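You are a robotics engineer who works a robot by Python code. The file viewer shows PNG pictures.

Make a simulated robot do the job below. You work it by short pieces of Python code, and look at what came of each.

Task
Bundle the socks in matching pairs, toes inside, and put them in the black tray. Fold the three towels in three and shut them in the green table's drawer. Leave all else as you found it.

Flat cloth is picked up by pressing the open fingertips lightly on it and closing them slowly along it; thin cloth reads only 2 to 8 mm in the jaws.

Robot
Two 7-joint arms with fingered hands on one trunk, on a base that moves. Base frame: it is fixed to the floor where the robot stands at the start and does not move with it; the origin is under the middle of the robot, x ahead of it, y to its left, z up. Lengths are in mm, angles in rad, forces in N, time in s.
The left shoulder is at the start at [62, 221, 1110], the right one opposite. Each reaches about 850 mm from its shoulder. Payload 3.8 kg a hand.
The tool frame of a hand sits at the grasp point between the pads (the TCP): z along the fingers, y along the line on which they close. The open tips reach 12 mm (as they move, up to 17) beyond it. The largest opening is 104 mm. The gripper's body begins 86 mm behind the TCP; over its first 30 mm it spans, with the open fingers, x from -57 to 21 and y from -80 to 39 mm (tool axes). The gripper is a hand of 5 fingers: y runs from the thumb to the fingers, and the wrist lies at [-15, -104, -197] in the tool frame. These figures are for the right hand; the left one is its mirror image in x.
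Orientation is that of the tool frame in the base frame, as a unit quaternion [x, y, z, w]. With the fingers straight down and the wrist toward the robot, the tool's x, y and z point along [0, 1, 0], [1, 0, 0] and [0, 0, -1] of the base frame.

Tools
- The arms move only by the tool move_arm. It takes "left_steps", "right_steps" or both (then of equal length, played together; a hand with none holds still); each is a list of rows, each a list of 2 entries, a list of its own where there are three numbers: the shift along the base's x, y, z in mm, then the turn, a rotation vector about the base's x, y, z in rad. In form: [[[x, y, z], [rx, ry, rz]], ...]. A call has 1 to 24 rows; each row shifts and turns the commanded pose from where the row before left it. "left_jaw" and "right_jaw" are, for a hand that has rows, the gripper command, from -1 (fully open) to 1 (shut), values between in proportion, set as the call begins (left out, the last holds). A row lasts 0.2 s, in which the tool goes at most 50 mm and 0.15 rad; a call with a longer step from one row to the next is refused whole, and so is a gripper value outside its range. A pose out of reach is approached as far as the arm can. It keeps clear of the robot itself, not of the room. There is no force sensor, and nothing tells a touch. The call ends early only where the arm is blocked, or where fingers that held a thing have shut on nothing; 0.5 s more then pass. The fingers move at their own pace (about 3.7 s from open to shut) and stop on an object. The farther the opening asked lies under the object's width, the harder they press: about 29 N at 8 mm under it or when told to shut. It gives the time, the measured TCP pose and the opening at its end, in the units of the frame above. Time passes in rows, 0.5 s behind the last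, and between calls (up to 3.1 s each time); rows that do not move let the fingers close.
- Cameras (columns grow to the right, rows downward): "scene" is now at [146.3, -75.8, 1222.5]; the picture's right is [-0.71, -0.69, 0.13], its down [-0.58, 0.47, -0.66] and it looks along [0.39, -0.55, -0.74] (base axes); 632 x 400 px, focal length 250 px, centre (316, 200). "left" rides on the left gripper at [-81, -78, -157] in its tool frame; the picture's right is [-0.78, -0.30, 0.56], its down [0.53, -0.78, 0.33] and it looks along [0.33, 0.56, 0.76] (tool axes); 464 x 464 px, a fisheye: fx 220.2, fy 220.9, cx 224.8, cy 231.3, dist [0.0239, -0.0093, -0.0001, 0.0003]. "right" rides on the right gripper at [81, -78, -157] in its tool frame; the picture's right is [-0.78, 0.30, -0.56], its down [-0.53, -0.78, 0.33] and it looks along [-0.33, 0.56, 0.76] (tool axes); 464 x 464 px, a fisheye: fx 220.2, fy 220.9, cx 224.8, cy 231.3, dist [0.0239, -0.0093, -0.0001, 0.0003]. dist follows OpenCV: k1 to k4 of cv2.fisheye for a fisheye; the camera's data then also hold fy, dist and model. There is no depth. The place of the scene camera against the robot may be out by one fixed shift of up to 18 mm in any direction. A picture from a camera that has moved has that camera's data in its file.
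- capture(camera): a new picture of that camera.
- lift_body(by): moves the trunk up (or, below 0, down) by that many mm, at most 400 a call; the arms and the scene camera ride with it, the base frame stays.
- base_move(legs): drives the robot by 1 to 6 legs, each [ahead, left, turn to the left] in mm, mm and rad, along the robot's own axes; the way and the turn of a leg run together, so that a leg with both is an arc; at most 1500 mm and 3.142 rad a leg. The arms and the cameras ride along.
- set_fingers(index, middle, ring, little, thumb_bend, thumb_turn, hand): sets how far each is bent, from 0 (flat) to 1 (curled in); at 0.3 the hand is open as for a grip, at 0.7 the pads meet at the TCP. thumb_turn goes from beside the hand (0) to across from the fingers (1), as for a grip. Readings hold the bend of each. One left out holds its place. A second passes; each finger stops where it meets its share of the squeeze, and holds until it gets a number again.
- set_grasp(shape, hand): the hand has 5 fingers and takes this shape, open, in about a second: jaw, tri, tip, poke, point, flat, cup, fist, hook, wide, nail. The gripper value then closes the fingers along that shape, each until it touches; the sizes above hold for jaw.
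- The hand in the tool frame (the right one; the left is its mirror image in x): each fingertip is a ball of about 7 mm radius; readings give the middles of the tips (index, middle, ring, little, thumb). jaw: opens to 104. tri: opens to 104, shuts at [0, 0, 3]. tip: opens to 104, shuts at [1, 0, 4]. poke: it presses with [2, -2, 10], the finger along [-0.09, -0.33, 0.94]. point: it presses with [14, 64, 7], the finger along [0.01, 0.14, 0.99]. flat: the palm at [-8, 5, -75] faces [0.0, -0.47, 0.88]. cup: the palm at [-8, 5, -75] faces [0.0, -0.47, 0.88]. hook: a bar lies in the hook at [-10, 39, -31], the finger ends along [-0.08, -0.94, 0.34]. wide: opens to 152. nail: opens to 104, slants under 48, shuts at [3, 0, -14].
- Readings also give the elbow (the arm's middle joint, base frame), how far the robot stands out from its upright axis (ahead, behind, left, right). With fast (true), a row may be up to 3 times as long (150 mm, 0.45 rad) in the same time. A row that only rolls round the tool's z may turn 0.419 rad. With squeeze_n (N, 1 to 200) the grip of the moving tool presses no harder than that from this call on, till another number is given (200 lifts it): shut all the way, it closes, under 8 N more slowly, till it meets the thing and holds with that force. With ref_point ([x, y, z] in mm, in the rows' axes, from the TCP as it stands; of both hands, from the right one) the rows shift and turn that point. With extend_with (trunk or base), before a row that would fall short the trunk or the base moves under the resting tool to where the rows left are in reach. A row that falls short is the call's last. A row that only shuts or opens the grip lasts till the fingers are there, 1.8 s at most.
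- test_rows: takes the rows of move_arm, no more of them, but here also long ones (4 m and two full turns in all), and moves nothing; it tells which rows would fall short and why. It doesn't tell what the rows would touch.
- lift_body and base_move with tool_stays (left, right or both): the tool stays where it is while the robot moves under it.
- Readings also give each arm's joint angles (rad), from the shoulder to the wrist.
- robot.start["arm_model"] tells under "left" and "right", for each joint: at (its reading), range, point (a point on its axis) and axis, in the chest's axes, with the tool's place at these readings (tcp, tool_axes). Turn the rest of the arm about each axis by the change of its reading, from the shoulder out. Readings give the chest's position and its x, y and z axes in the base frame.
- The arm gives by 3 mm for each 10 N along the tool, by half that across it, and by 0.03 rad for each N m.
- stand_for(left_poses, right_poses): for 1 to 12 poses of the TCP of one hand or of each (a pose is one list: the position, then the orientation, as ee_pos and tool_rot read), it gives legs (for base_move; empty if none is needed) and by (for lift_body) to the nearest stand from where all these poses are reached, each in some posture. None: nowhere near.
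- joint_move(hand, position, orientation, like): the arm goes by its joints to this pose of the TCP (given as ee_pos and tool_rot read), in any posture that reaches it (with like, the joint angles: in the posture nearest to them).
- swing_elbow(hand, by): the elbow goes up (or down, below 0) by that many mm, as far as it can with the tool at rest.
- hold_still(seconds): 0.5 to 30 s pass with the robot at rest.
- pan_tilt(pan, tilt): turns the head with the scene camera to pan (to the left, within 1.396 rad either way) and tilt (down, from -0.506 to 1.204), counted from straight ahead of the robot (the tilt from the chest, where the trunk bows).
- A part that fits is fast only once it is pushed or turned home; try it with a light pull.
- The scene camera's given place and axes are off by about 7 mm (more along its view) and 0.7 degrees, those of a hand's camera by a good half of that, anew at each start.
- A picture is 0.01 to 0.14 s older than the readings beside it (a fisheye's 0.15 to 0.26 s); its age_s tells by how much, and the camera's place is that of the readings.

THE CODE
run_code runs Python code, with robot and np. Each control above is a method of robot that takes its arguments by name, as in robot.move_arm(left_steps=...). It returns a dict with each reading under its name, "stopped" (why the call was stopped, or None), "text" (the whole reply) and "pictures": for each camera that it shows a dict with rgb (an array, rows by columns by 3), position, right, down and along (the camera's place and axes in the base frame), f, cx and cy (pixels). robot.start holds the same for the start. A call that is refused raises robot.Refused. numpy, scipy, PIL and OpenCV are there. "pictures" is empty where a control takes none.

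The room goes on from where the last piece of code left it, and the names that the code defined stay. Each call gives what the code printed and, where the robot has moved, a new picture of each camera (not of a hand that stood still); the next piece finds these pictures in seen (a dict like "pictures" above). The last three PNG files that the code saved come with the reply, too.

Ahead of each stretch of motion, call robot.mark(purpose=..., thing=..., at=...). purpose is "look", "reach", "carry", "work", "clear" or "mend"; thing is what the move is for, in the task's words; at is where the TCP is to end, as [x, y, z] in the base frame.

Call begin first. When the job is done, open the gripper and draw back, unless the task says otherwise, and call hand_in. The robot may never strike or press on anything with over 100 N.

Request:
begin()

```text
The code runs in /workdir/runs/start0.
time: 0.0
left_ee_pos: [362.0, -32.7, 815.9]
left_tool_rot: [0.709, 0.705, -0.001, 0.002]
left_opening: 103.7
left_shape: jaw
left_bend: [0.3, 0.3, 0.3, 0.3, 0.3, 0.97]
left_fingertips: [[-6.2, 57.1, 2.6], [10.7, 58.7, 4.5], [28.5, 59.6, 0.2], [43.1, 56.6, -19.0], [0.5, -59.2, 2.6]]
left_joint angles: [1.55, 0.377, -1.756, 2.253, 0.644, -1.7, 1.887]
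left_elbow: [338.0, 301.0, 1047.9]
right_ee_pos: [285.1, -409.5, 811.6]
right_tool_rot: [0.707, 0.708, -0.001, 0.004]
right_opening: 103.7
right_shape: jaw
right_bend: [0.3, 0.3, 0.3, 0.3, 0.3, 0.97]
right_fingertips: [[6.0, 57.5, 2.9], [-11.3, 59.6, 4.1], [-28.2, 58.8, 0.0], [-43.1, 56.0, -18.8], [-0.3, -59.4, 1.9]]
right_joint angles: [-1.121, 0.623, 1.031, 2.498, 1.094, -0.874, 0.061]
right_elbow: [-148.1, -412.0, 1037.0]
trunk travel left (down, up): [-192.0, 265.0]
robot x, y, heading: [4.1, 0.6, -0.001]
stands out: [440.0, 320.0, 370.0, 480.0]
chest position: [23.2, 0.0, 1117.3]
chest axes: [[0.9831, 0.0, -0.183], [0.0, 1.0, 0.0001], [0.183, -0.0001, 0.9831]]
head pan, tilt: [-0.812, 0.71]
at 0 s; pictures: scene, right, left
```

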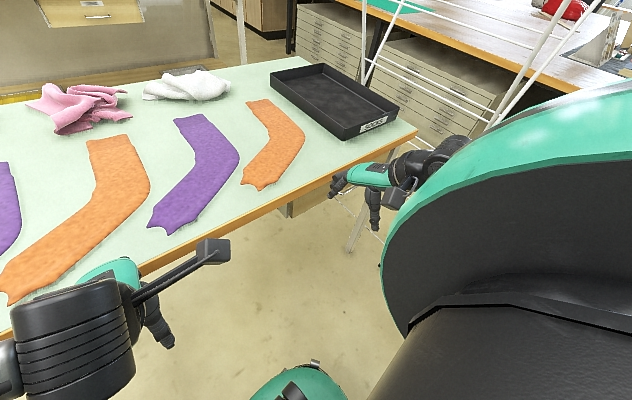

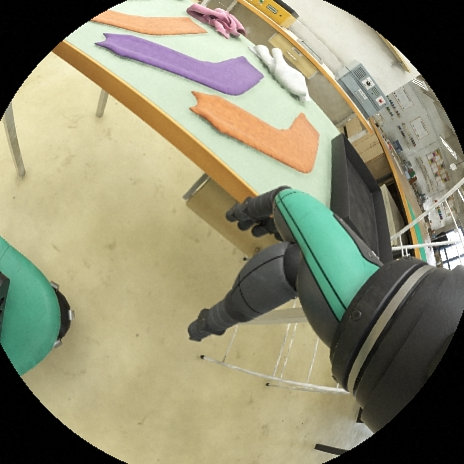

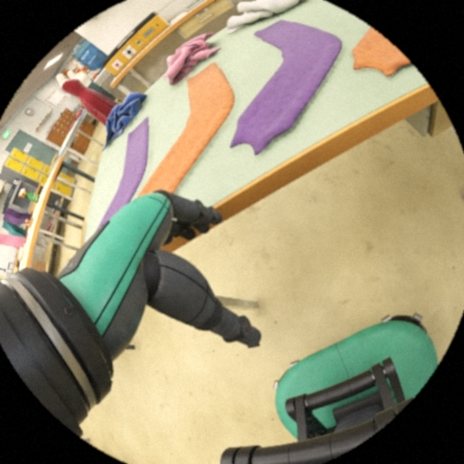

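```python
import numpy as np, cv2, json, os
from PIL import Image
s=robot.start
for k,v in s.items():
    if k not in('pictures','text'): print(k, v)
for k,p in s['pictures'].items():
    print(k,{a:(b if a!='rgb' else b.shape) for a,b in p.items()})
print([m for m in dir(robot) if not m.startswith('_')])
print(os.getcwd(), os.listdir('.'))
Image.fromarray(s['pictures']['scene']['rgb']).resize((1580,1000),Image.LANCZOS).save('a.png')
```

```text
stopped None
time 0.0
left_ee_pos [362.0, -32.7, 815.9]
left_tool_rot [0.709, 0.705, -0.001, 0.002]
left_opening 103.7
left_shape jaw
left_bend [0.3, 0.3, 0.3, 0.3, 0.3, 0.97]
left_fingertips [[-6.2, 57.1, 2.6], [10.7, 58.7, 4.5], [28.5, 59.6, 0.2], [43.1, 56.6, -19.0], [0.5, -59.2, 2.6]]
left_joint angles [1.55, 0.377, -1.756, 2.253, 0.644, -1.7, 1.887]
left_elbow [338.0, 301.0, 1047.9]
right_ee_pos [285.1, -409.5, 811.6]
right_tool_rot [0.707, 0.708, -0.001, 0.004]
right_opening 103.7
right_shape jaw
right_bend [0.3, 0.3, 0.3, 0.3, 0.3, 0.97]
right_fingertips [[6.0, 57.5, 2.9], [-11.3, 59.6, 4.1], [-28.2, 58.8, 0.0], [-43.1, 56.0, -18.8], [-0.3, -59.4, 1.9]]
right_joint angles [-1.121, 0.623, 1.031, 2.498, 1.094, -0.874, 0.061]
right_elbow [-148.1, -412.0, 1037.0]
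trunk travel left (down, up) [-192.0, 265.0]
robot x, y, heading [4.1, 0.6, -0.001]
stands out [440.0, 320.0, 370.0, 480.0]
chest position [23.2, 0.0, 1117.3]
chest axes [[0.9831, 0.0, -0.183], [0.0, 1.0, 0.0001], [0.183, -0.0001, 0.9831]]
head pan, tilt [-0.812, 0.71]
arm_model {'left': {'at': [1.55055, 0.37612, -1.7558, 2.25235, 0.64333, -1.7003, 1.88705], 'range': [[-1.15192, 2.96706], [-0.40143, 2.56563], [-2.56563, 2.56563], [0.03491, 2.51327], [-2.86234, 2.86234], [-2.00713, 2.00713], [-3.00197, 3.00197]], 'point': [[39.8, 152.2, 0.2], [39.8, 221.2, 0.2], [121.3, 253.4, -1.4], [321.9, 301.4, -10.9], [317.6, 194.0, -29.2], [248.8, -15.9, -59.7], [289.5, -16.4, -96.7]], 'axis': [[0.0, -1.0, 0.0001], [0.0201, 0.0001, 0.9998], [-0.9299, -0.3674, 0.0187], [-0.0873, 0.1709, -0.9814], [0.3084, 0.9414, 0.1366], [-0.6381, 0.3112, -0.7043], [-0.7394, 0.0075, 0.6732]], 'slides': [False, False, False, False, False, False, False], 'tcp': [387.9, -32.6, -234.1], 'tool_axes': [[0.0057, 1.0, -0.0049], [0.9826, -0.0047, 0.1854], [0.1854, -0.0058, -0.9826]]}, 'right': {'at': [-1.11998, 0.62291, 1.03097, 2.49722, 1.09362, -0.87511, 0.06091], 'range': [[-1.15192, 2.96706], [-0.40143, 2.56563], [-2.56563, 2.56563], [0.03491, 2.51327], [-2.86234, 2.86234], [-2.00713, 2.00713], [-3.00197, 3.00197]], 'point': [[39.8, -152.0, 0.2], [39.8, -221.0, 0.2], [-24.3, -272.1, -30.8], [-153.7, -412.0, -110.3], [-46.9, -433.8, -108.1], [173.8, -423.1, -77.8], [214.5, -423.4, -114.7]], 'axis': [[0.0, -1.0, 0.0001], [-0.4359, 0.0001, 0.9], [-0.731, -0.5834, -0.354], [-0.104, -0.4174, 0.9028], [0.9895, 0.0479, 0.1362], [0.0411, -0.9978, 0.0522], [0.7404, -0.0046, -0.6721]], 'slides': [False, False, False, False, False, False, False], 'tcp': [313.2, -409.3, -252.1], 'tool_axes': [[-0.0002, 1.0, -0.0072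], [0.9824, 0.0016, 0.1868], [0.1868, -0.007, -0.9824]]}}
scene {'position': array([ 146.3,  -75.8, 1222.5]), 'right': array([-0.7135, -0.688 ,  0.1328]), 'down': array([-0.5799,  0.4735, -0.6629]), 'along': array([ 0.3932, -0.55  , -0.7368]), 'f': 249.9, 'cx': 316.0, 'cy': 200.0, 'age_s': 0.026, 'rgb': (400, 632, 3)}
right {'position': array([ 206.2, -327.3,  966.9]), 'right': array([ 0.2955, -0.7712,  0.5639]), 'down': array([-0.7748, -0.5387, -0.3308]), 'along': array([ 0.5588, -0.3392, -0.7568]), 'f': 220.2, 'cx': 224.8, 'cy': 231.3, 'fy': 220.9, 'dist': array([ 0.0239, -0.0093, -0.0001,  0.0003]), 'model': 'fisheye', 'age_s': 0.167, 'rgb': (464, 464, 3)}
left {'position': array([ 283.1, -112.4,  973.7]), 'right': array([-0.2985, -0.7785, -0.5521]), 'down': array([-0.7738,  0.5361, -0.3374]), 'along': array([ 0.5587,  0.3266, -0.7624]), 'f': 220.2, 'cx': 224.8, 'cy': 231.3, 'fy': 220.9, 'dist': array([ 0.0239, -0.0093, -0.0001,  0.0003]), 'model': 'fisheye', 'age_s': 0.228, 'rgb': (464, 464, 3)}
['Refused', 'start']
/workdir/runs/start0 ['now.json', '.link', '.new', '.mark', '.shown', 'printed.txt', 'pics']
at 0 s; pictures: a.png
```

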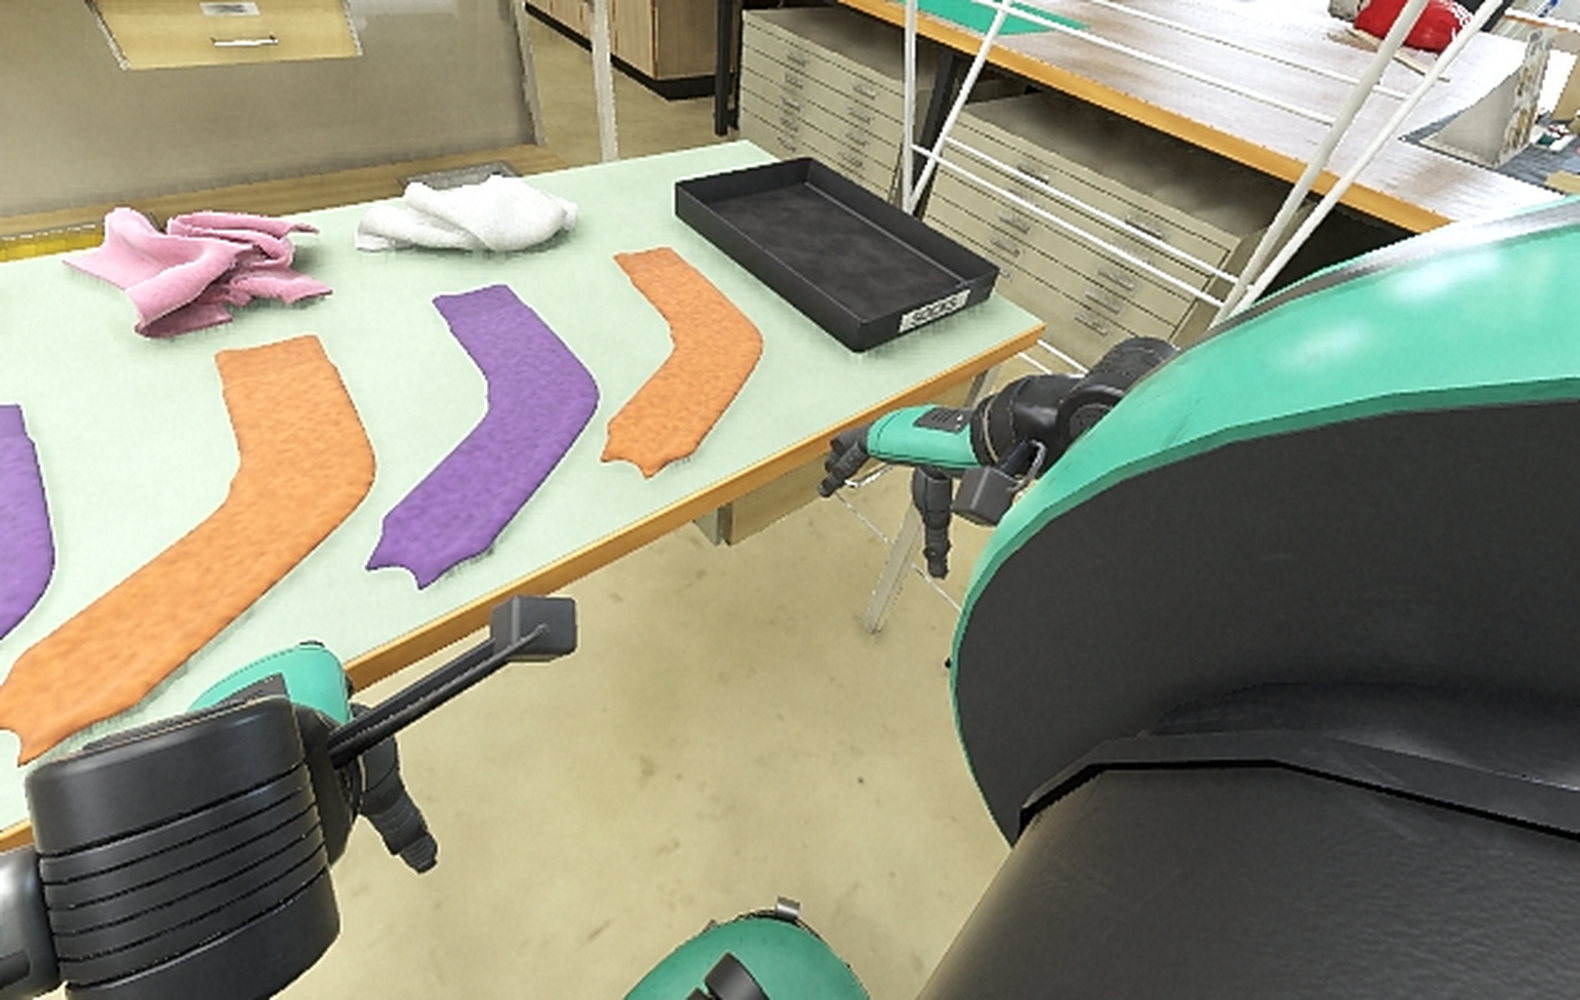

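```python
PIC={}
PIC['s0']=s['pictures']['scene'];PIC['r0']=s['pictures']['right'];PIC['l0']=s['pictures']['left']
def up(p,name='a.png',sc=2.5,crop=None):
    im=Image.fromarray(p['rgb'] if isinstance(p,dict) else p)
    if crop: im=im.crop(crop)
    im.resize((int(im.width*sc),int(im.height*sc)),Image.LANCZOS).save(name)
robot.mark(purpose='look',thing='socks and towels on the green table',at=[362,-33,816])
r=robot.pan_tilt(pan=0.0,tilt=0.6)
print(r['text'])
print(r['pictures'].keys())
c=robot.capture(camera='scene');print(c.keys())
PIC['s1']=c['pictures']['scene']
up(PIC['s1'])
```

```text
time: 1.5
left_ee_pos: [362.0, -32.7, 815.9]
left_tool_rot: [0.709, 0.705, -0.001, 0.002]
left_opening: 103.7
left_shape: jaw
left_bend: [0.3, 0.3, 0.3, 0.3, 0.3, 0.97]
left_fingertips: [[-6.2, 57.1, 2.6], [10.7, 58.7, 4.5], [28.5, 59.6, 0.2], [43.1, 56.6, -19.0], [0.5, -59.2, 2.6]]
left_joint angles: [1.55, 0.377, -1.756, 2.253, 0.644, -1.7, 1.887]
left_elbow: [338.0, 301.0, 1047.9]
right_ee_pos: [285.1, -409.5, 811.6]
right_tool_rot: [0.707, 0.708, -0.001, 0.004]
right_opening: 103.7
right_shape: jaw
right_bend: [0.3, 0.3, 0.3, 0.3, 0.3, 0.97]
right_fingertips: [[6.0, 57.5, 2.9], [-11.3, 59.6, 4.1], [-28.2, 58.8, 0.0], [-43.1, 56.0, -18.8], [-0.3, -59.4, 1.9]]
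right_joint angles: [-1.121, 0.623, 1.031, 2.498, 1.094, -0.874, 0.061]
right_elbow: [-148.1, -412.0, 1037.0]
trunk travel left (down, up): [-192.0, 265.0]
robot x, y, heading: [4.1, 0.6, -0.001]
stands out: [440.0, 320.0, 370.0, 480.0]
chest position: [23.2, 0.0, 1117.3]
chest axes: [[0.9831, 0.0, -0.183], [0.0, 1.0, 0.0001], [0.183, -0.0001, 0.9831]]
head pan, tilt: [0.0, 0.6]
dict_keys([])
dict_keys(['stopped', 'text', 'taken', 'pictures'])
at 2 s; pictures: scene, a.png
```

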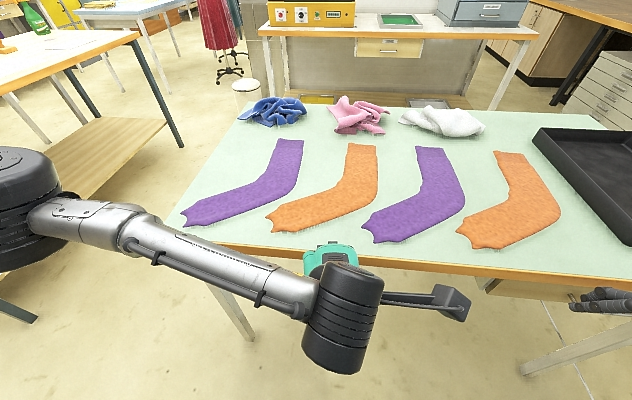

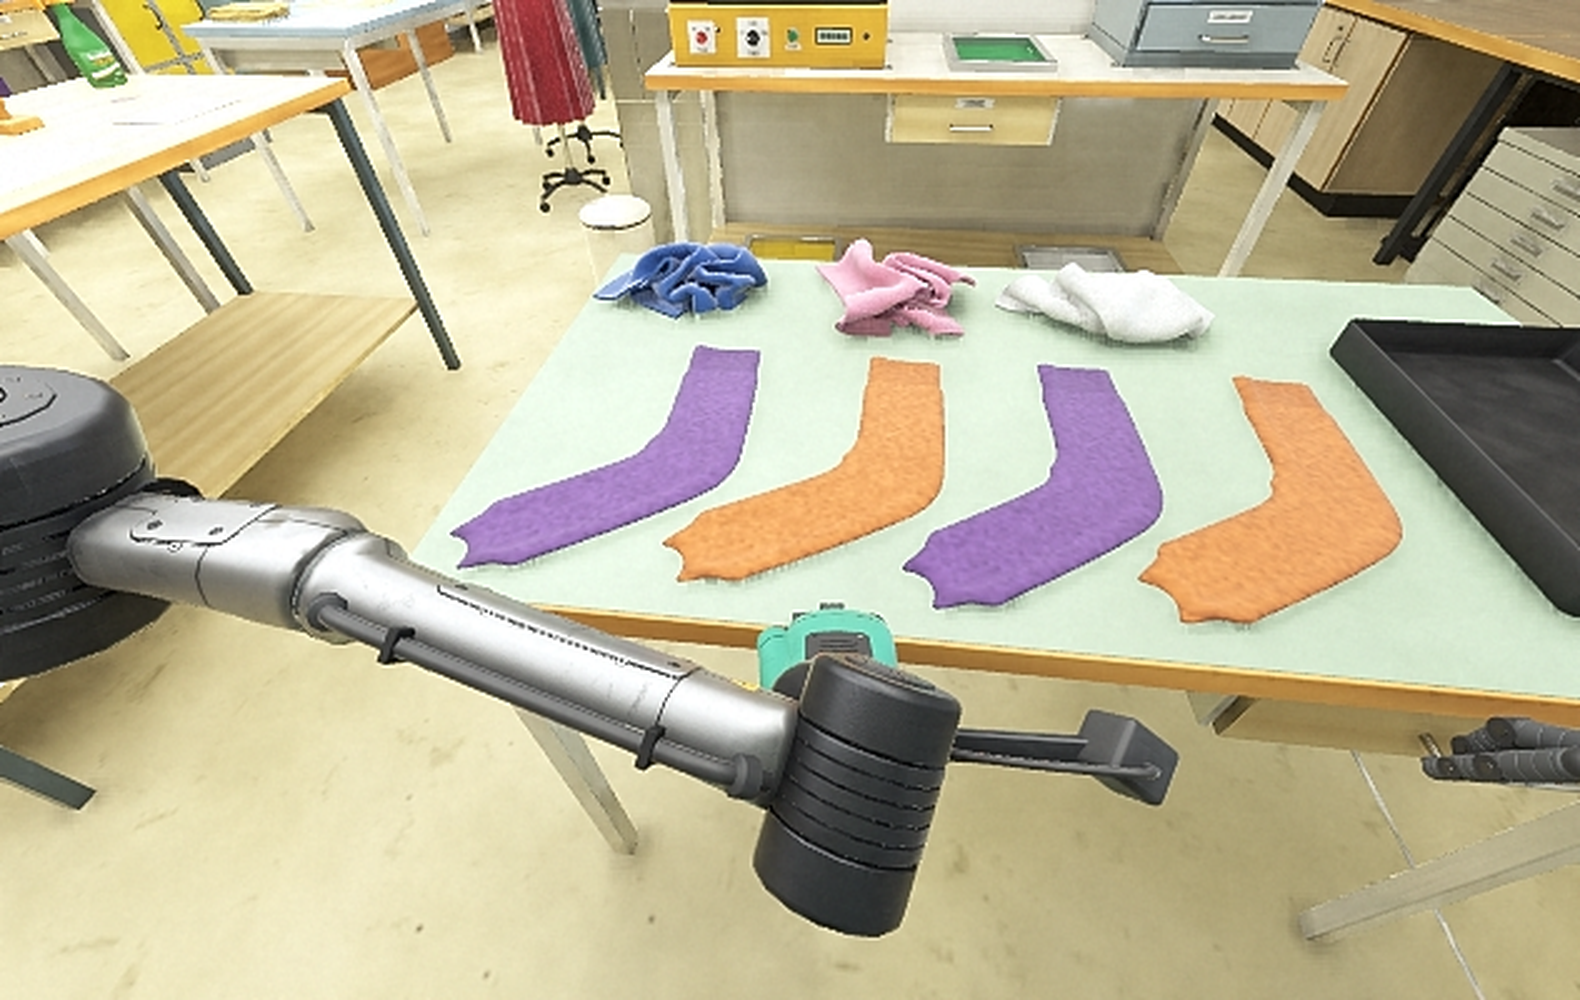

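```python
from scipy.spatial.transform import Rotation as Rot
def ray(p,u,v):
    R=np.array([p['right'],p['down'],p['along']]).T
    if p.get('model')=='fisheye':
        K=np.array([[p['f'],0,p['cx']],[0,p['fy'],p['cy']],[0,0,1.]])
        x=(u-p['cx'])/p['f'];y=(v-p['cy'])/p['fy'];td=np.hypot(x,y);k=p['dist'];t=td
        for _ in range(20):
            t=t-(t*(1+k[0]*t**2+k[1]*t**4+k[2]*t**6+k[3]*t**8)-td)/(1+3*k[0]*t**2+5*k[1]*t**4+7*k[2]*t**6+9*k[3]*t**8)
        d=np.array([np.sin(t)*x/max(td,1e-9),np.sin(t)*y/max(td,1e-9),np.cos(t)])
    else:
        d=np.array([(u-p['cx'])/p['f'],(v-p['cy'])/p['f'],1.])
    d=R@d
    return np.array(p['position'],float),d/np.linalg.norm(d)
def proj(p,X):
    X=np.atleast_2d(np.array(X,float))
    R=np.array([p['right'],p['down'],p['along']])
    c=(X-p['position'])@R.T
    if p.get('model')=='fisheye':
        r=np.hypot(c[:,0],c[:,1]);t=np.arctan2(r,c[:,2]);k=p['dist']
        td=t*(1+k[0]*t**2+k[1]*t**4+k[2]*t**6+k[3]*t**8)
        return np.c_[p['cx']+p['f']*td*c[:,0]/np.maximum(r,1e-9),p['cy']+p['fy']*td*c[:,1]/np.maximum(r,1e-9)]
    z=np.where(c[:,2]>1,c[:,2],1e-3)
    return np.c_[p['cx']+p['f']*c[:,0]/z,p['cy']+p['f']*c[:,1]/z]
def onz(p,u,v,z):
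    o,d=ray(p,u,v);return o+d*(z-o[2])/d[2]
def tri(obs):
    A=np.zeros((3,3));b=np.zeros(3);rs=[]
    for p,u,v in obs:
        o,d=ray(p,u,v);M=np.eye(3)-np.outer(d,d);A+=M;b+=M@o;rs.append((o,M))
    X=np.linalg.solve(A,b)
    return X.round(1),[round(float(np.linalg.norm(M@(X-o))),1) for o,M in rs]
def ortho(p,z,x0,x1,y0,y1,sc=1.0,grid=50,name=None):
    # top view: up=+x, left=+y
    H=int((x1-x0)*sc);W=int((y1-y0)*sc)
    xs=x1-(np.arange(H)+.5)/sc;ys=y1-(np.arange(W)+.5)/sc
    XX,YY=np.meshgrid(xs,ys,indexing='ij')
    uv=proj(p,np.c_[XX.ravel(),YY.ravel(),np.full(H*W,z)]).astype(np.float32)
    im=cv2.remap(np.ascontiguousarray(p['rgb']),uv[:,0].reshape(H,W),uv[:,1].reshape(H,W),cv2.INTER_CUBIC)
    if grid:
        ov=im.copy()
        for x in range(int(np.ceil(x0/grid))*grid,int(x1)+1,grid):
            r=int((x1-x)*sc);cv2.line(ov,(0,r),(W,r),(0,0,0),1)
        for y in range(int(np.ceil(y0/grid))*grid,int(y1)+1,grid):
            c=int((y1-y)*sc);cv2.line(ov,(c,0),(c,H),(0,0,0),1)
        im=cv2.addWeighted(im,.75,ov,.25,0)
        for x in range(int(np.ceil(x0/grid))*grid,int(x1)+1,grid):
            cv2.putText(im,str(x),(2,int((x1-x)*sc)-2),0,.4,(255,0,0),1)
        for y in range(int(np.ceil(y0/grid))*grid,int(y1)+1,grid):
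            cv2.putText(im,str(y),(int((y1-y)*sc)+2,12),0,.4,(255,0,0),1)
    if name: Image.fromarray(im).save(name)
    return im
print({a:b for a,b in PIC['s1'].items() if a!='rgb'})
up(PIC['r0'],'a.png',3);up(PIC['l0'],'b.png',3)
```

```text
{'position': array([ 1.8600e+02, -1.0000e-01,  1.2271e+03]), 'right': array([ 0.e+00, -1.e+00, -1.e-04]), 'down': array([-7.066e-01,  1.000e-04, -7.076e-01]), 'along': array([ 7.076e-01,  1.000e-04, -7.066e-01]), 'f': 249.9, 'cx': 316.0, 'cy': 200.0, 'age_s': 0.03}
at 2 s; pictures: a.png, b.png
```

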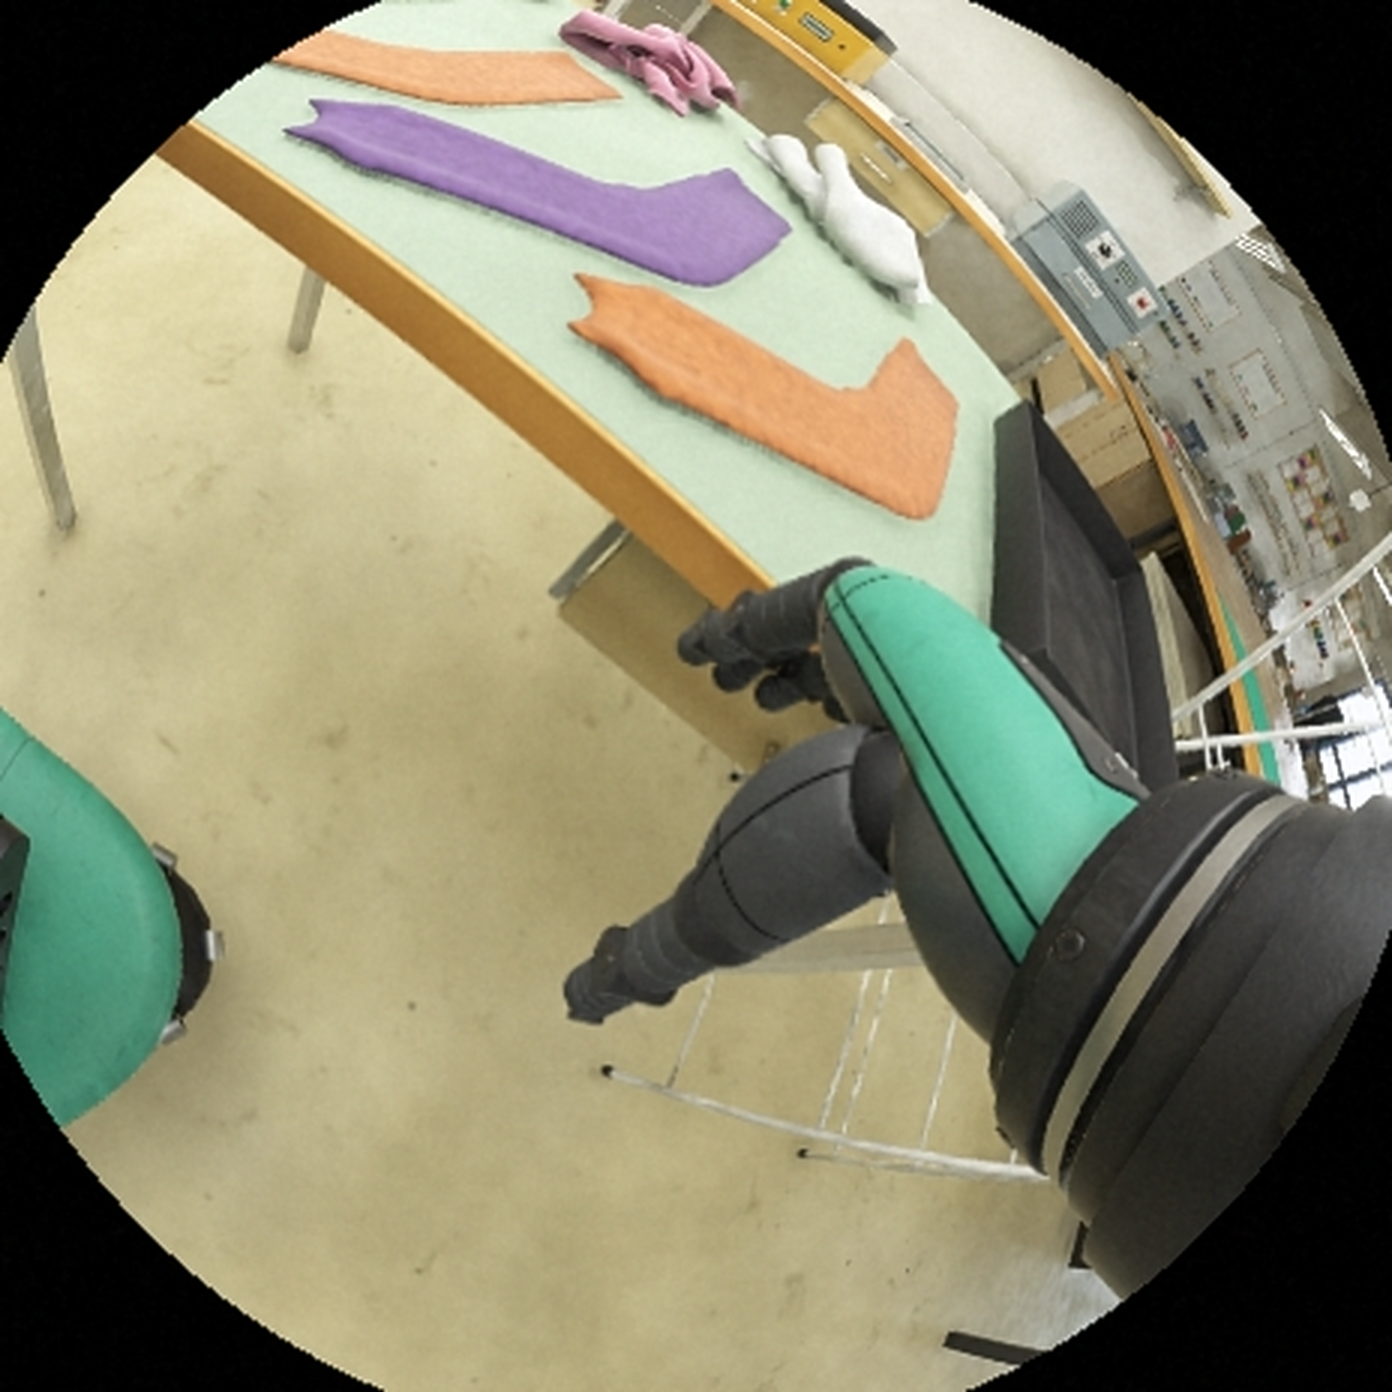

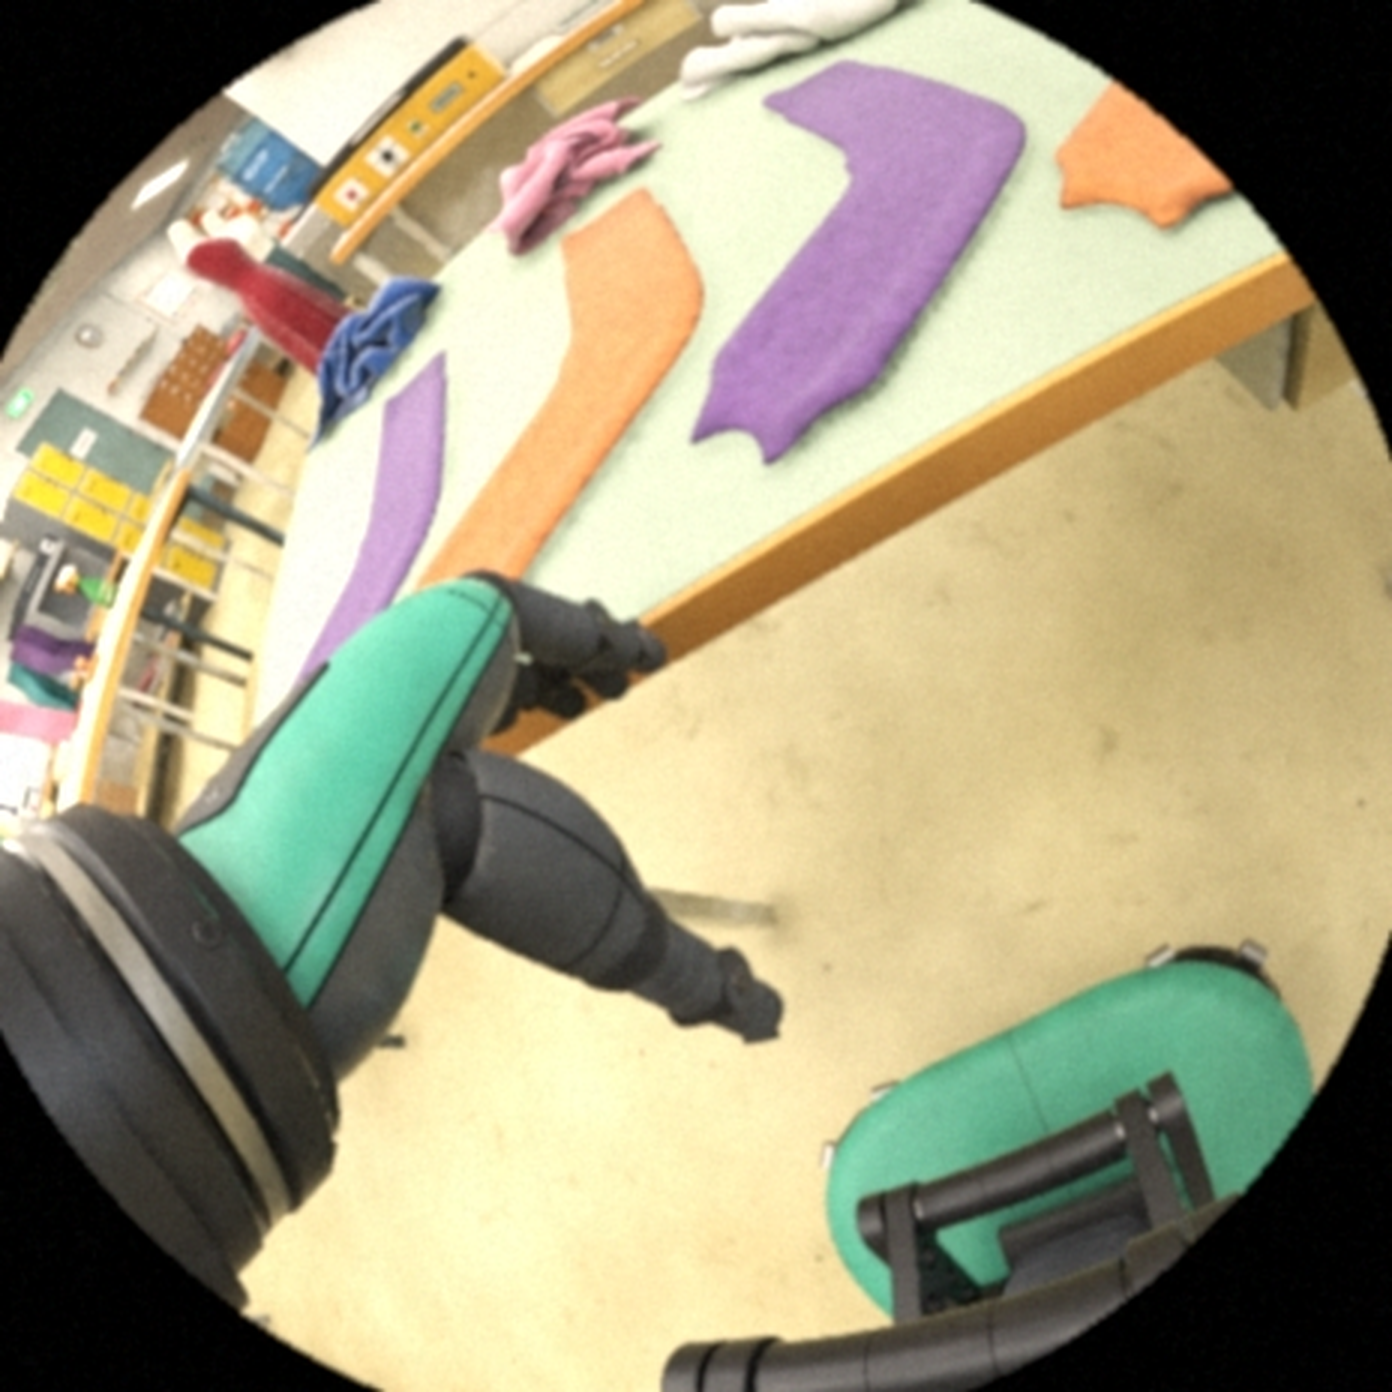

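```python
def P(k,u,v,sc): return (PIC[k],u/sc-.5,v/sc-.5)
pts={'p_a':[P('s1',903,567,2.5),P('s0',366,568,2.5),P('r0',310,100,3),P('l0',692,442,3)],
'p_b':[P('s1',935,608,2.5),P('s0',420,588,2.5),P('r0',285,131,3),P('l0',768,463,3)],
'o_a':[P('s1',1139,579,2.5),P('s0',601,460,2.5),P('r0',575,275,3),P('l0',1062,208,3)],
'o_b':[P('s1',1184,623,2.5),P('s0',648,478,2.5),P('r0',569,325,3),P('l0',1168,229,3)],
'pc_l':[P('s1',1038,365,2.5),P('s0',433,298,2.5),P('r0',730,168,3),P('l0',764,102,3)],
'pc_r':[P('s1',1110,370,2.5),P('s0',507,285,2.5),P('r0',792,230,3),P('l0',845,60,3)]}
for k,o in pts.items(): print(k,tri(o),tri(o[2:]))
```

```text
p_a (array([517.4, -89.5, 805.4]), [10.0, 6.2, 10.5, 5.3]) (array([508.8, -87.7, 802.7]), [2.4, 2.4])
p_b (array([ 477.3, -110.4,  804.8]), [8.9, 6.2, 9.3, 4.7]) (array([ 471.4, -108. ,  801.4]), [2.2, 2.2])
o_a (array([ 502.4, -281.9,  809.5]), [9.8, 7.0, 12.1, 4.7]) (array([ 491.9, -276.9,  807.6]), [3.2, 3.2])
o_b (array([ 457.3, -298.9,  812.1]), [9.4, 6.9, 10.5, 5.9]) (array([ 448.3, -294.1,  810. ]), [2.0, 2.0])
pc_l (array([ 811.9, -282.6,  815.3]), [10.8, 5.5, 13.6, 4.8]) (array([ 783.7, -275.8,  816. ]), [3.3, 3.3])
pc_r (array([ 800.4, -359.3,  813.6]), [14.4, 4.7, 16.4, 2.9]) (array([ 778.3, -348.7,  812.1]), [5.4, 5.4])
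at 2 s; pictures: none, as the robot has not moved
```

```python
ortho(PIC['s1'],803,350,1200,-900,550,1.0,100,'a.png');
ortho(PIC['s0'],803,300,1200,-1000,450,1.0,100,'b.png');
```

```text
at 2 s; pictures: a.png, b.png
```

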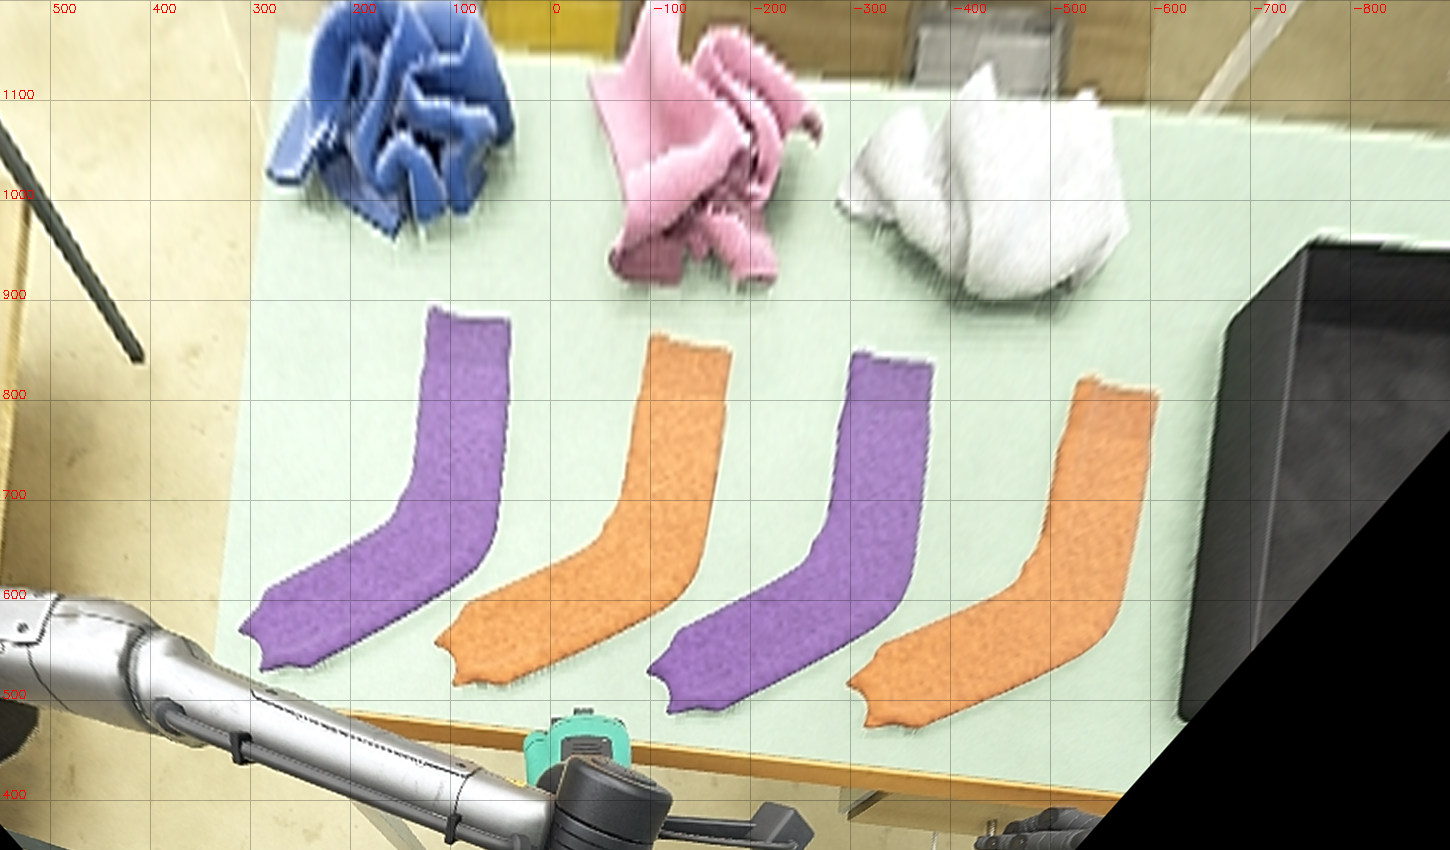

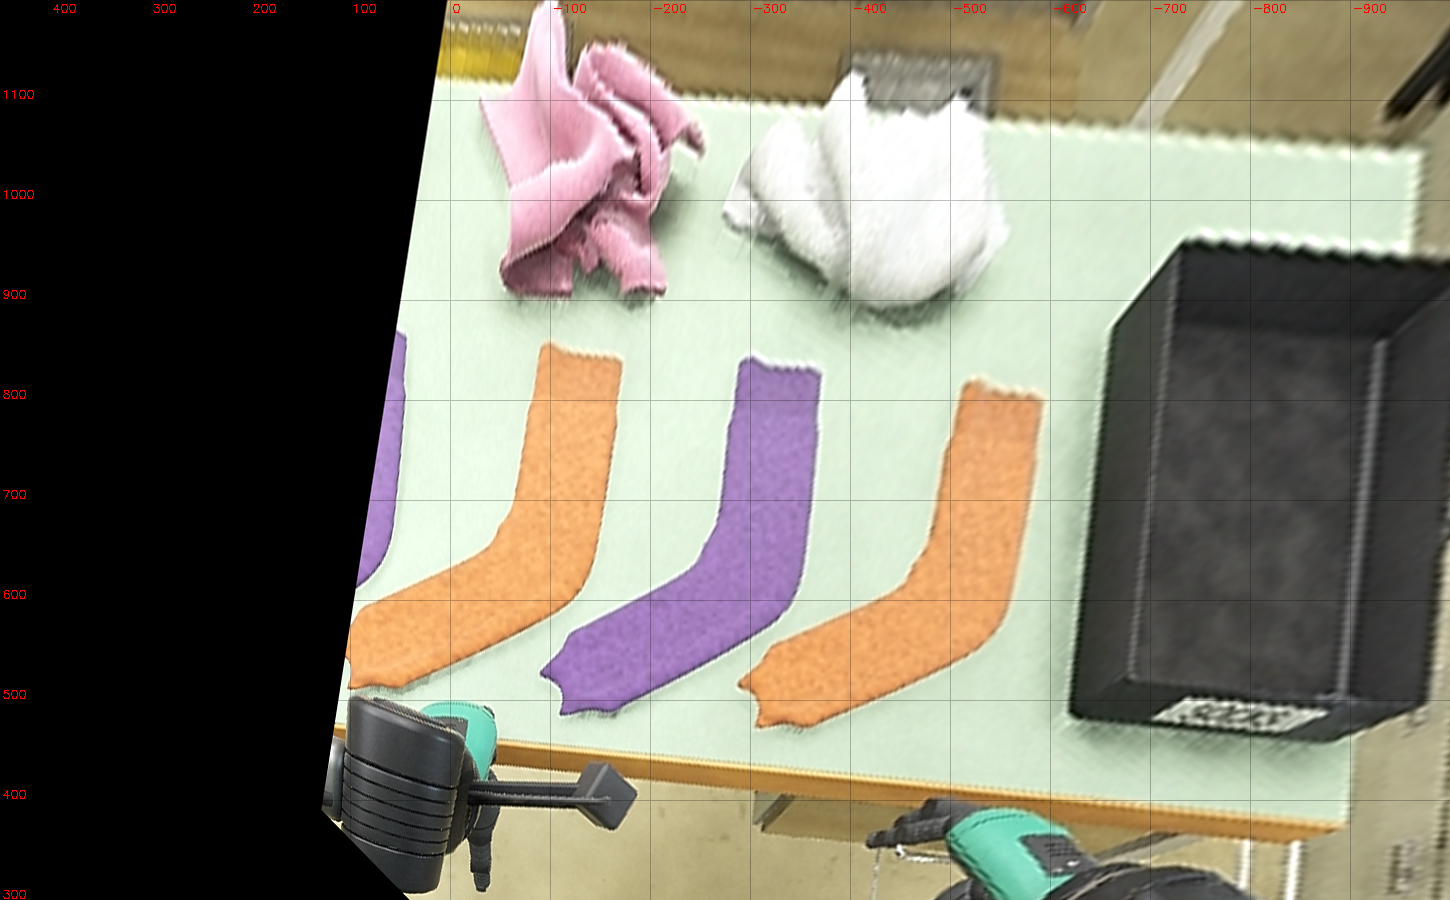

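```python
from scipy.optimize import least_squares
AM=s['arm_model']
def fk(side,q,chest=None):
    m=AM[side];R=np.eye(3);t=np.zeros(3);pts=[]
    for i in range(7):
        p=np.array(m['point'][i]);a=np.array(m['axis'][i]);a=a/np.linalg.norm(a)
        pts.append(R@p+t)
        Ri=Rot.from_rotvec(a*(q[i]-m['at'][i])).as_matrix()
        t=R@(p-Ri@p)+t;R=R@Ri
    tcp=R@np.array(m['tcp'])+t;T=R@np.array(m['tool_axes']).T;pts=np.array(pts)
    if chest is not None:
        cp,ca=np.array(chest[0]),np.array(chest[1]).T
        return ca@tcp+cp,ca@T,pts@ca.T+cp
    return tcp,T,pts
def chest_of(r): return (r['chest position'],r['chest axes'])
def ik(side,pos,R,chest,q0,w=3.0):
    rg=np.array(AM[side]['range']);q0=np.clip(q0,rg[:,0]+.02,rg[:,1]-.02)
    def f(q):
        p,T,_=fk(side,q,chest)
        return np.r_[p-pos,200*Rot.from_matrix(T@R.T).as_rotvec(),w*(q-q0)]
    o=least_squares(f,q0,bounds=(rg[:,0],rg[:,1]))
    return o.x,float(np.linalg.norm(o.fun[:6]))
R0=np.array([[0,1,0],[1,0,0],[0,0,-1.]]).T
def Rz(a): return Rot.from_rotvec([0,0,a]).as_matrix()
def Ry(a): return Rot.from_rotvec([0,a,0]).as_matrix()
def Rx(a): return Rot.from_rotvec([a,0,0]).as_matrix()
def ori(yaw=0,pitch=0,roll=0):
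    # yaw: heading of tool y (thumb->fingers); pitch>0: fingers point forward (away from wrist side); roll about heading
    return Rz(yaw)@Ry(-pitch)@Rx(roll)@R0
def quat(R): return [float(x) for x in Rot.from_matrix(R).as_quat()]
for sd in('left','right'):
    p,T,pts=fk(sd,s[sd+'_joint angles'],chest_of(s));print(p.round(1),s[sd+'_ee_pos'],pts.round(0))
def pose(p,R): return [float(x) for x in p]+quat(R)
print(robot.stand_for(left_poses=[pose([560,250,815],ori(-0.6)),pose([510,-140,815],ori(-0.6))],right_poses=[pose([840,80,815],ori(0.0)),pose([800,-340,815],ori(0.0))]))
print(robot.stand_for(right_poses=[pose([1000,-140,830],ori(0.0))]))
print(robot.test_rows(left_steps=[[[0,0,100],[0,0,0]],[[200,280,0],[0,0,-0.6]]],right_steps=[[[0,0,100],[0,0,0]],[[450,400,0],[0,0,0]]]))
```

```text
[361.4 -32.3 815.9] [362.0, -32.7, 815.9] [[  62.  152. 1110.]
 [  62.  221. 1110.]
 [ 142.  253. 1094.]
 [ 338.  302. 1048.]
 [ 330.  194. 1030.]
 [ 257.  -16. 1013.]
 [ 290.  -16.  969.]]
[ 285.  -408.9  812.2] [285.1, -409.5, 811.6] [[  62. -152. 1110.]
 [  62. -221. 1110.]
 [  -6. -272. 1092.]
 [-148. -412. 1037.]
 [ -43. -434. 1020.]
 [ 180. -423. 1009.]
 [ 213. -423.  965.]]
{'stopped': None, 'text': 'legs: [[150.0, 0.0, 0.0], [0.0, 0.0, 0.262]]\nby: -100.0', 'legs': [[150.0, 0.0, 0.0], [0.0, 0.0, 0.262]], 'by': -100.0, 'pictures': {}}
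{'stopped': None, 'text': 'legs: [[225.0, 0.0, 0.0], [0.0, 0.0, 0.524]]\nby: -100.0', 'legs': [[225.0, 0.0, 0.0], [0.0, 0.0, 0.524]], 'by': -100.0, 'pictures': {}}
{'stopped': None, 'text': 'right hand would fall short: row 1, 2 (row 1: joint 4 at its end (1 is at the shoulder); short by 86.0 mm and 0.0 rad; another posture of the arm reaches the last pose; with extend_with the robot looks for a place from which the rows are in reach)\nleft fingertips at the last pose, as now bent (base frame): [[606.0, 209.0, 913.0], [617.0, 223.0, 912.0], [627.0, 236.0, 916.0], [633.0, 250.0, 935.0], [513.0, 281.0, 914.0]]\nright fingertips at the last pose, as now bent (base frame): [[793.0, -3.0, 909.0], [794.0, -20.0, 908.0], [794.0, -37.0, 912.0], [792.0, -52.0, 932.0], [676.0, -9.0, 910.0]]', 'right hand would fall short': 'row 1, 2 (row 1: joint 4 at its end (1 is at the shoulder); short by 86.0 mm and 0.0 rad; another posture of the arm reaches the last pose; with extend_with the robot looks for a place from which the rows are in reach)', 'left fingertips at the last pose, as now bent (base frame)': [[606.0, 209.0, 913.0], [617.0, 223.0, 912.0], [627.0, 236.0, 916.0], [633.0, 250.0, 935.0], [513.0, 281.0, 914.0]], 'right fingertips at the last pose, as now bent (base frame)': [[793.0, -3.0, 909.0], [794.0, -20.0, 908.0], [794.0, -37.0, 912.0], [792.0, -52.0, 932.0], [676.0, -9.0, 910.0]], 'pictures': {}}
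at 2 s; pictures: scene
```

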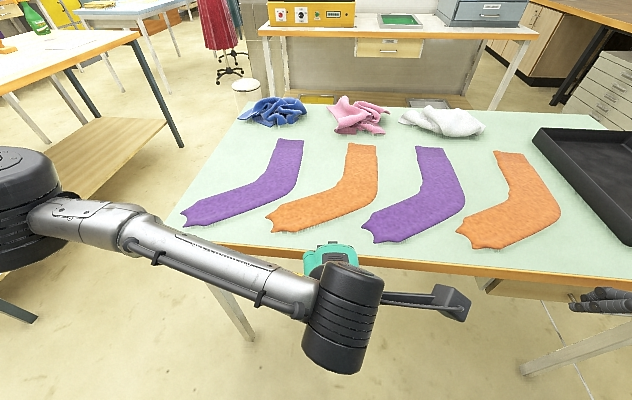

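```python
robot.mark(purpose='reach',thing='purple sock',at=[362,-33,946])
r=robot.lift_body(by=130)
print(r['text'])
def cap(tag,cams=('scene','left','right')):
    for c in cams:
        PIC[c[0]+tag]=robot.capture(camera=c)['pictures'][c]
cap('2')
print({a:b for a,b in PIC['s2'].items() if a!='rgb'})
up(PIC['r2'],'a.png',2.5);up(PIC['l2'],'b.png',2.5);up(PIC['s2'],'c.png',2.5)
```

```text
time: 3.7
left_ee_pos: [362.0, -32.3, 944.7]
left_tool_rot: [0.708, 0.706, -0.002, 0.001]
left_opening: 103.7
left_shape: jaw
left_bend: [0.3, 0.3, 0.3, 0.3, 0.3, 0.97]
left_fingertips: [[-6.2, 57.1, 2.6], [10.7, 58.7, 4.5], [28.5, 59.6, 0.2], [43.1, 56.6, -19.0], [0.5, -59.2, 2.6]]
left_joint angles: [0.817, 0.365, -1.276, 2.145, 0.232, -1.817, 1.349]
left_elbow: [227.0, 299.0, 1052.0]
right_ee_pos: [284.8, -409.3, 940.7]
right_tool_rot: [0.707, 0.707, -0.001, 0.002]
right_opening: 103.7
right_shape: jaw
right_bend: [0.3, 0.3, 0.3, 0.3, 0.3, 0.97]
right_fingertips: [[6.0, 57.5, 2.9], [-11.3, 59.6, 4.1], [-28.2, 58.8, 0.0], [-43.1, 56.0, -18.8], [-0.3, -59.4, 1.9]]
right_joint angles: [-0.805, 0.548, 0.81, 2.41, 0.948, -1.162, -0.028]
right_elbow: [-141.9, -391.1, 1077.9]
trunk travel left (down, up): [-322.0, 135.0]
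robot x, y, heading: [4.1, 0.6, -0.001]
stands out: [440.0, 320.0, 360.0, 470.0]
chest position: [-15.5, -0.2, 1251.4]
chest axes: [[0.9988, 0.0, -0.049], [0.0, 1.0, 0.0001], [0.049, -0.0001, 0.9988]]
head pan, tilt: [0.0, 0.6]
{'position': array([ 1.3090e+02, -2.0000e-01,  1.3822e+03]), 'right': array([ 1.e-04, -1.e+00, -1.e-04]), 'down': array([-0.6049,  0.    , -0.7963]), 'along': array([ 7.963e-01,  2.000e-04, -6.049e-01]), 'f': 249.9, 'cx': 316.0, 'cy': 200.0, 'age_s': 0.02}
at 4 s; pictures: scene, right, left, a.png, b.png, c.png
```

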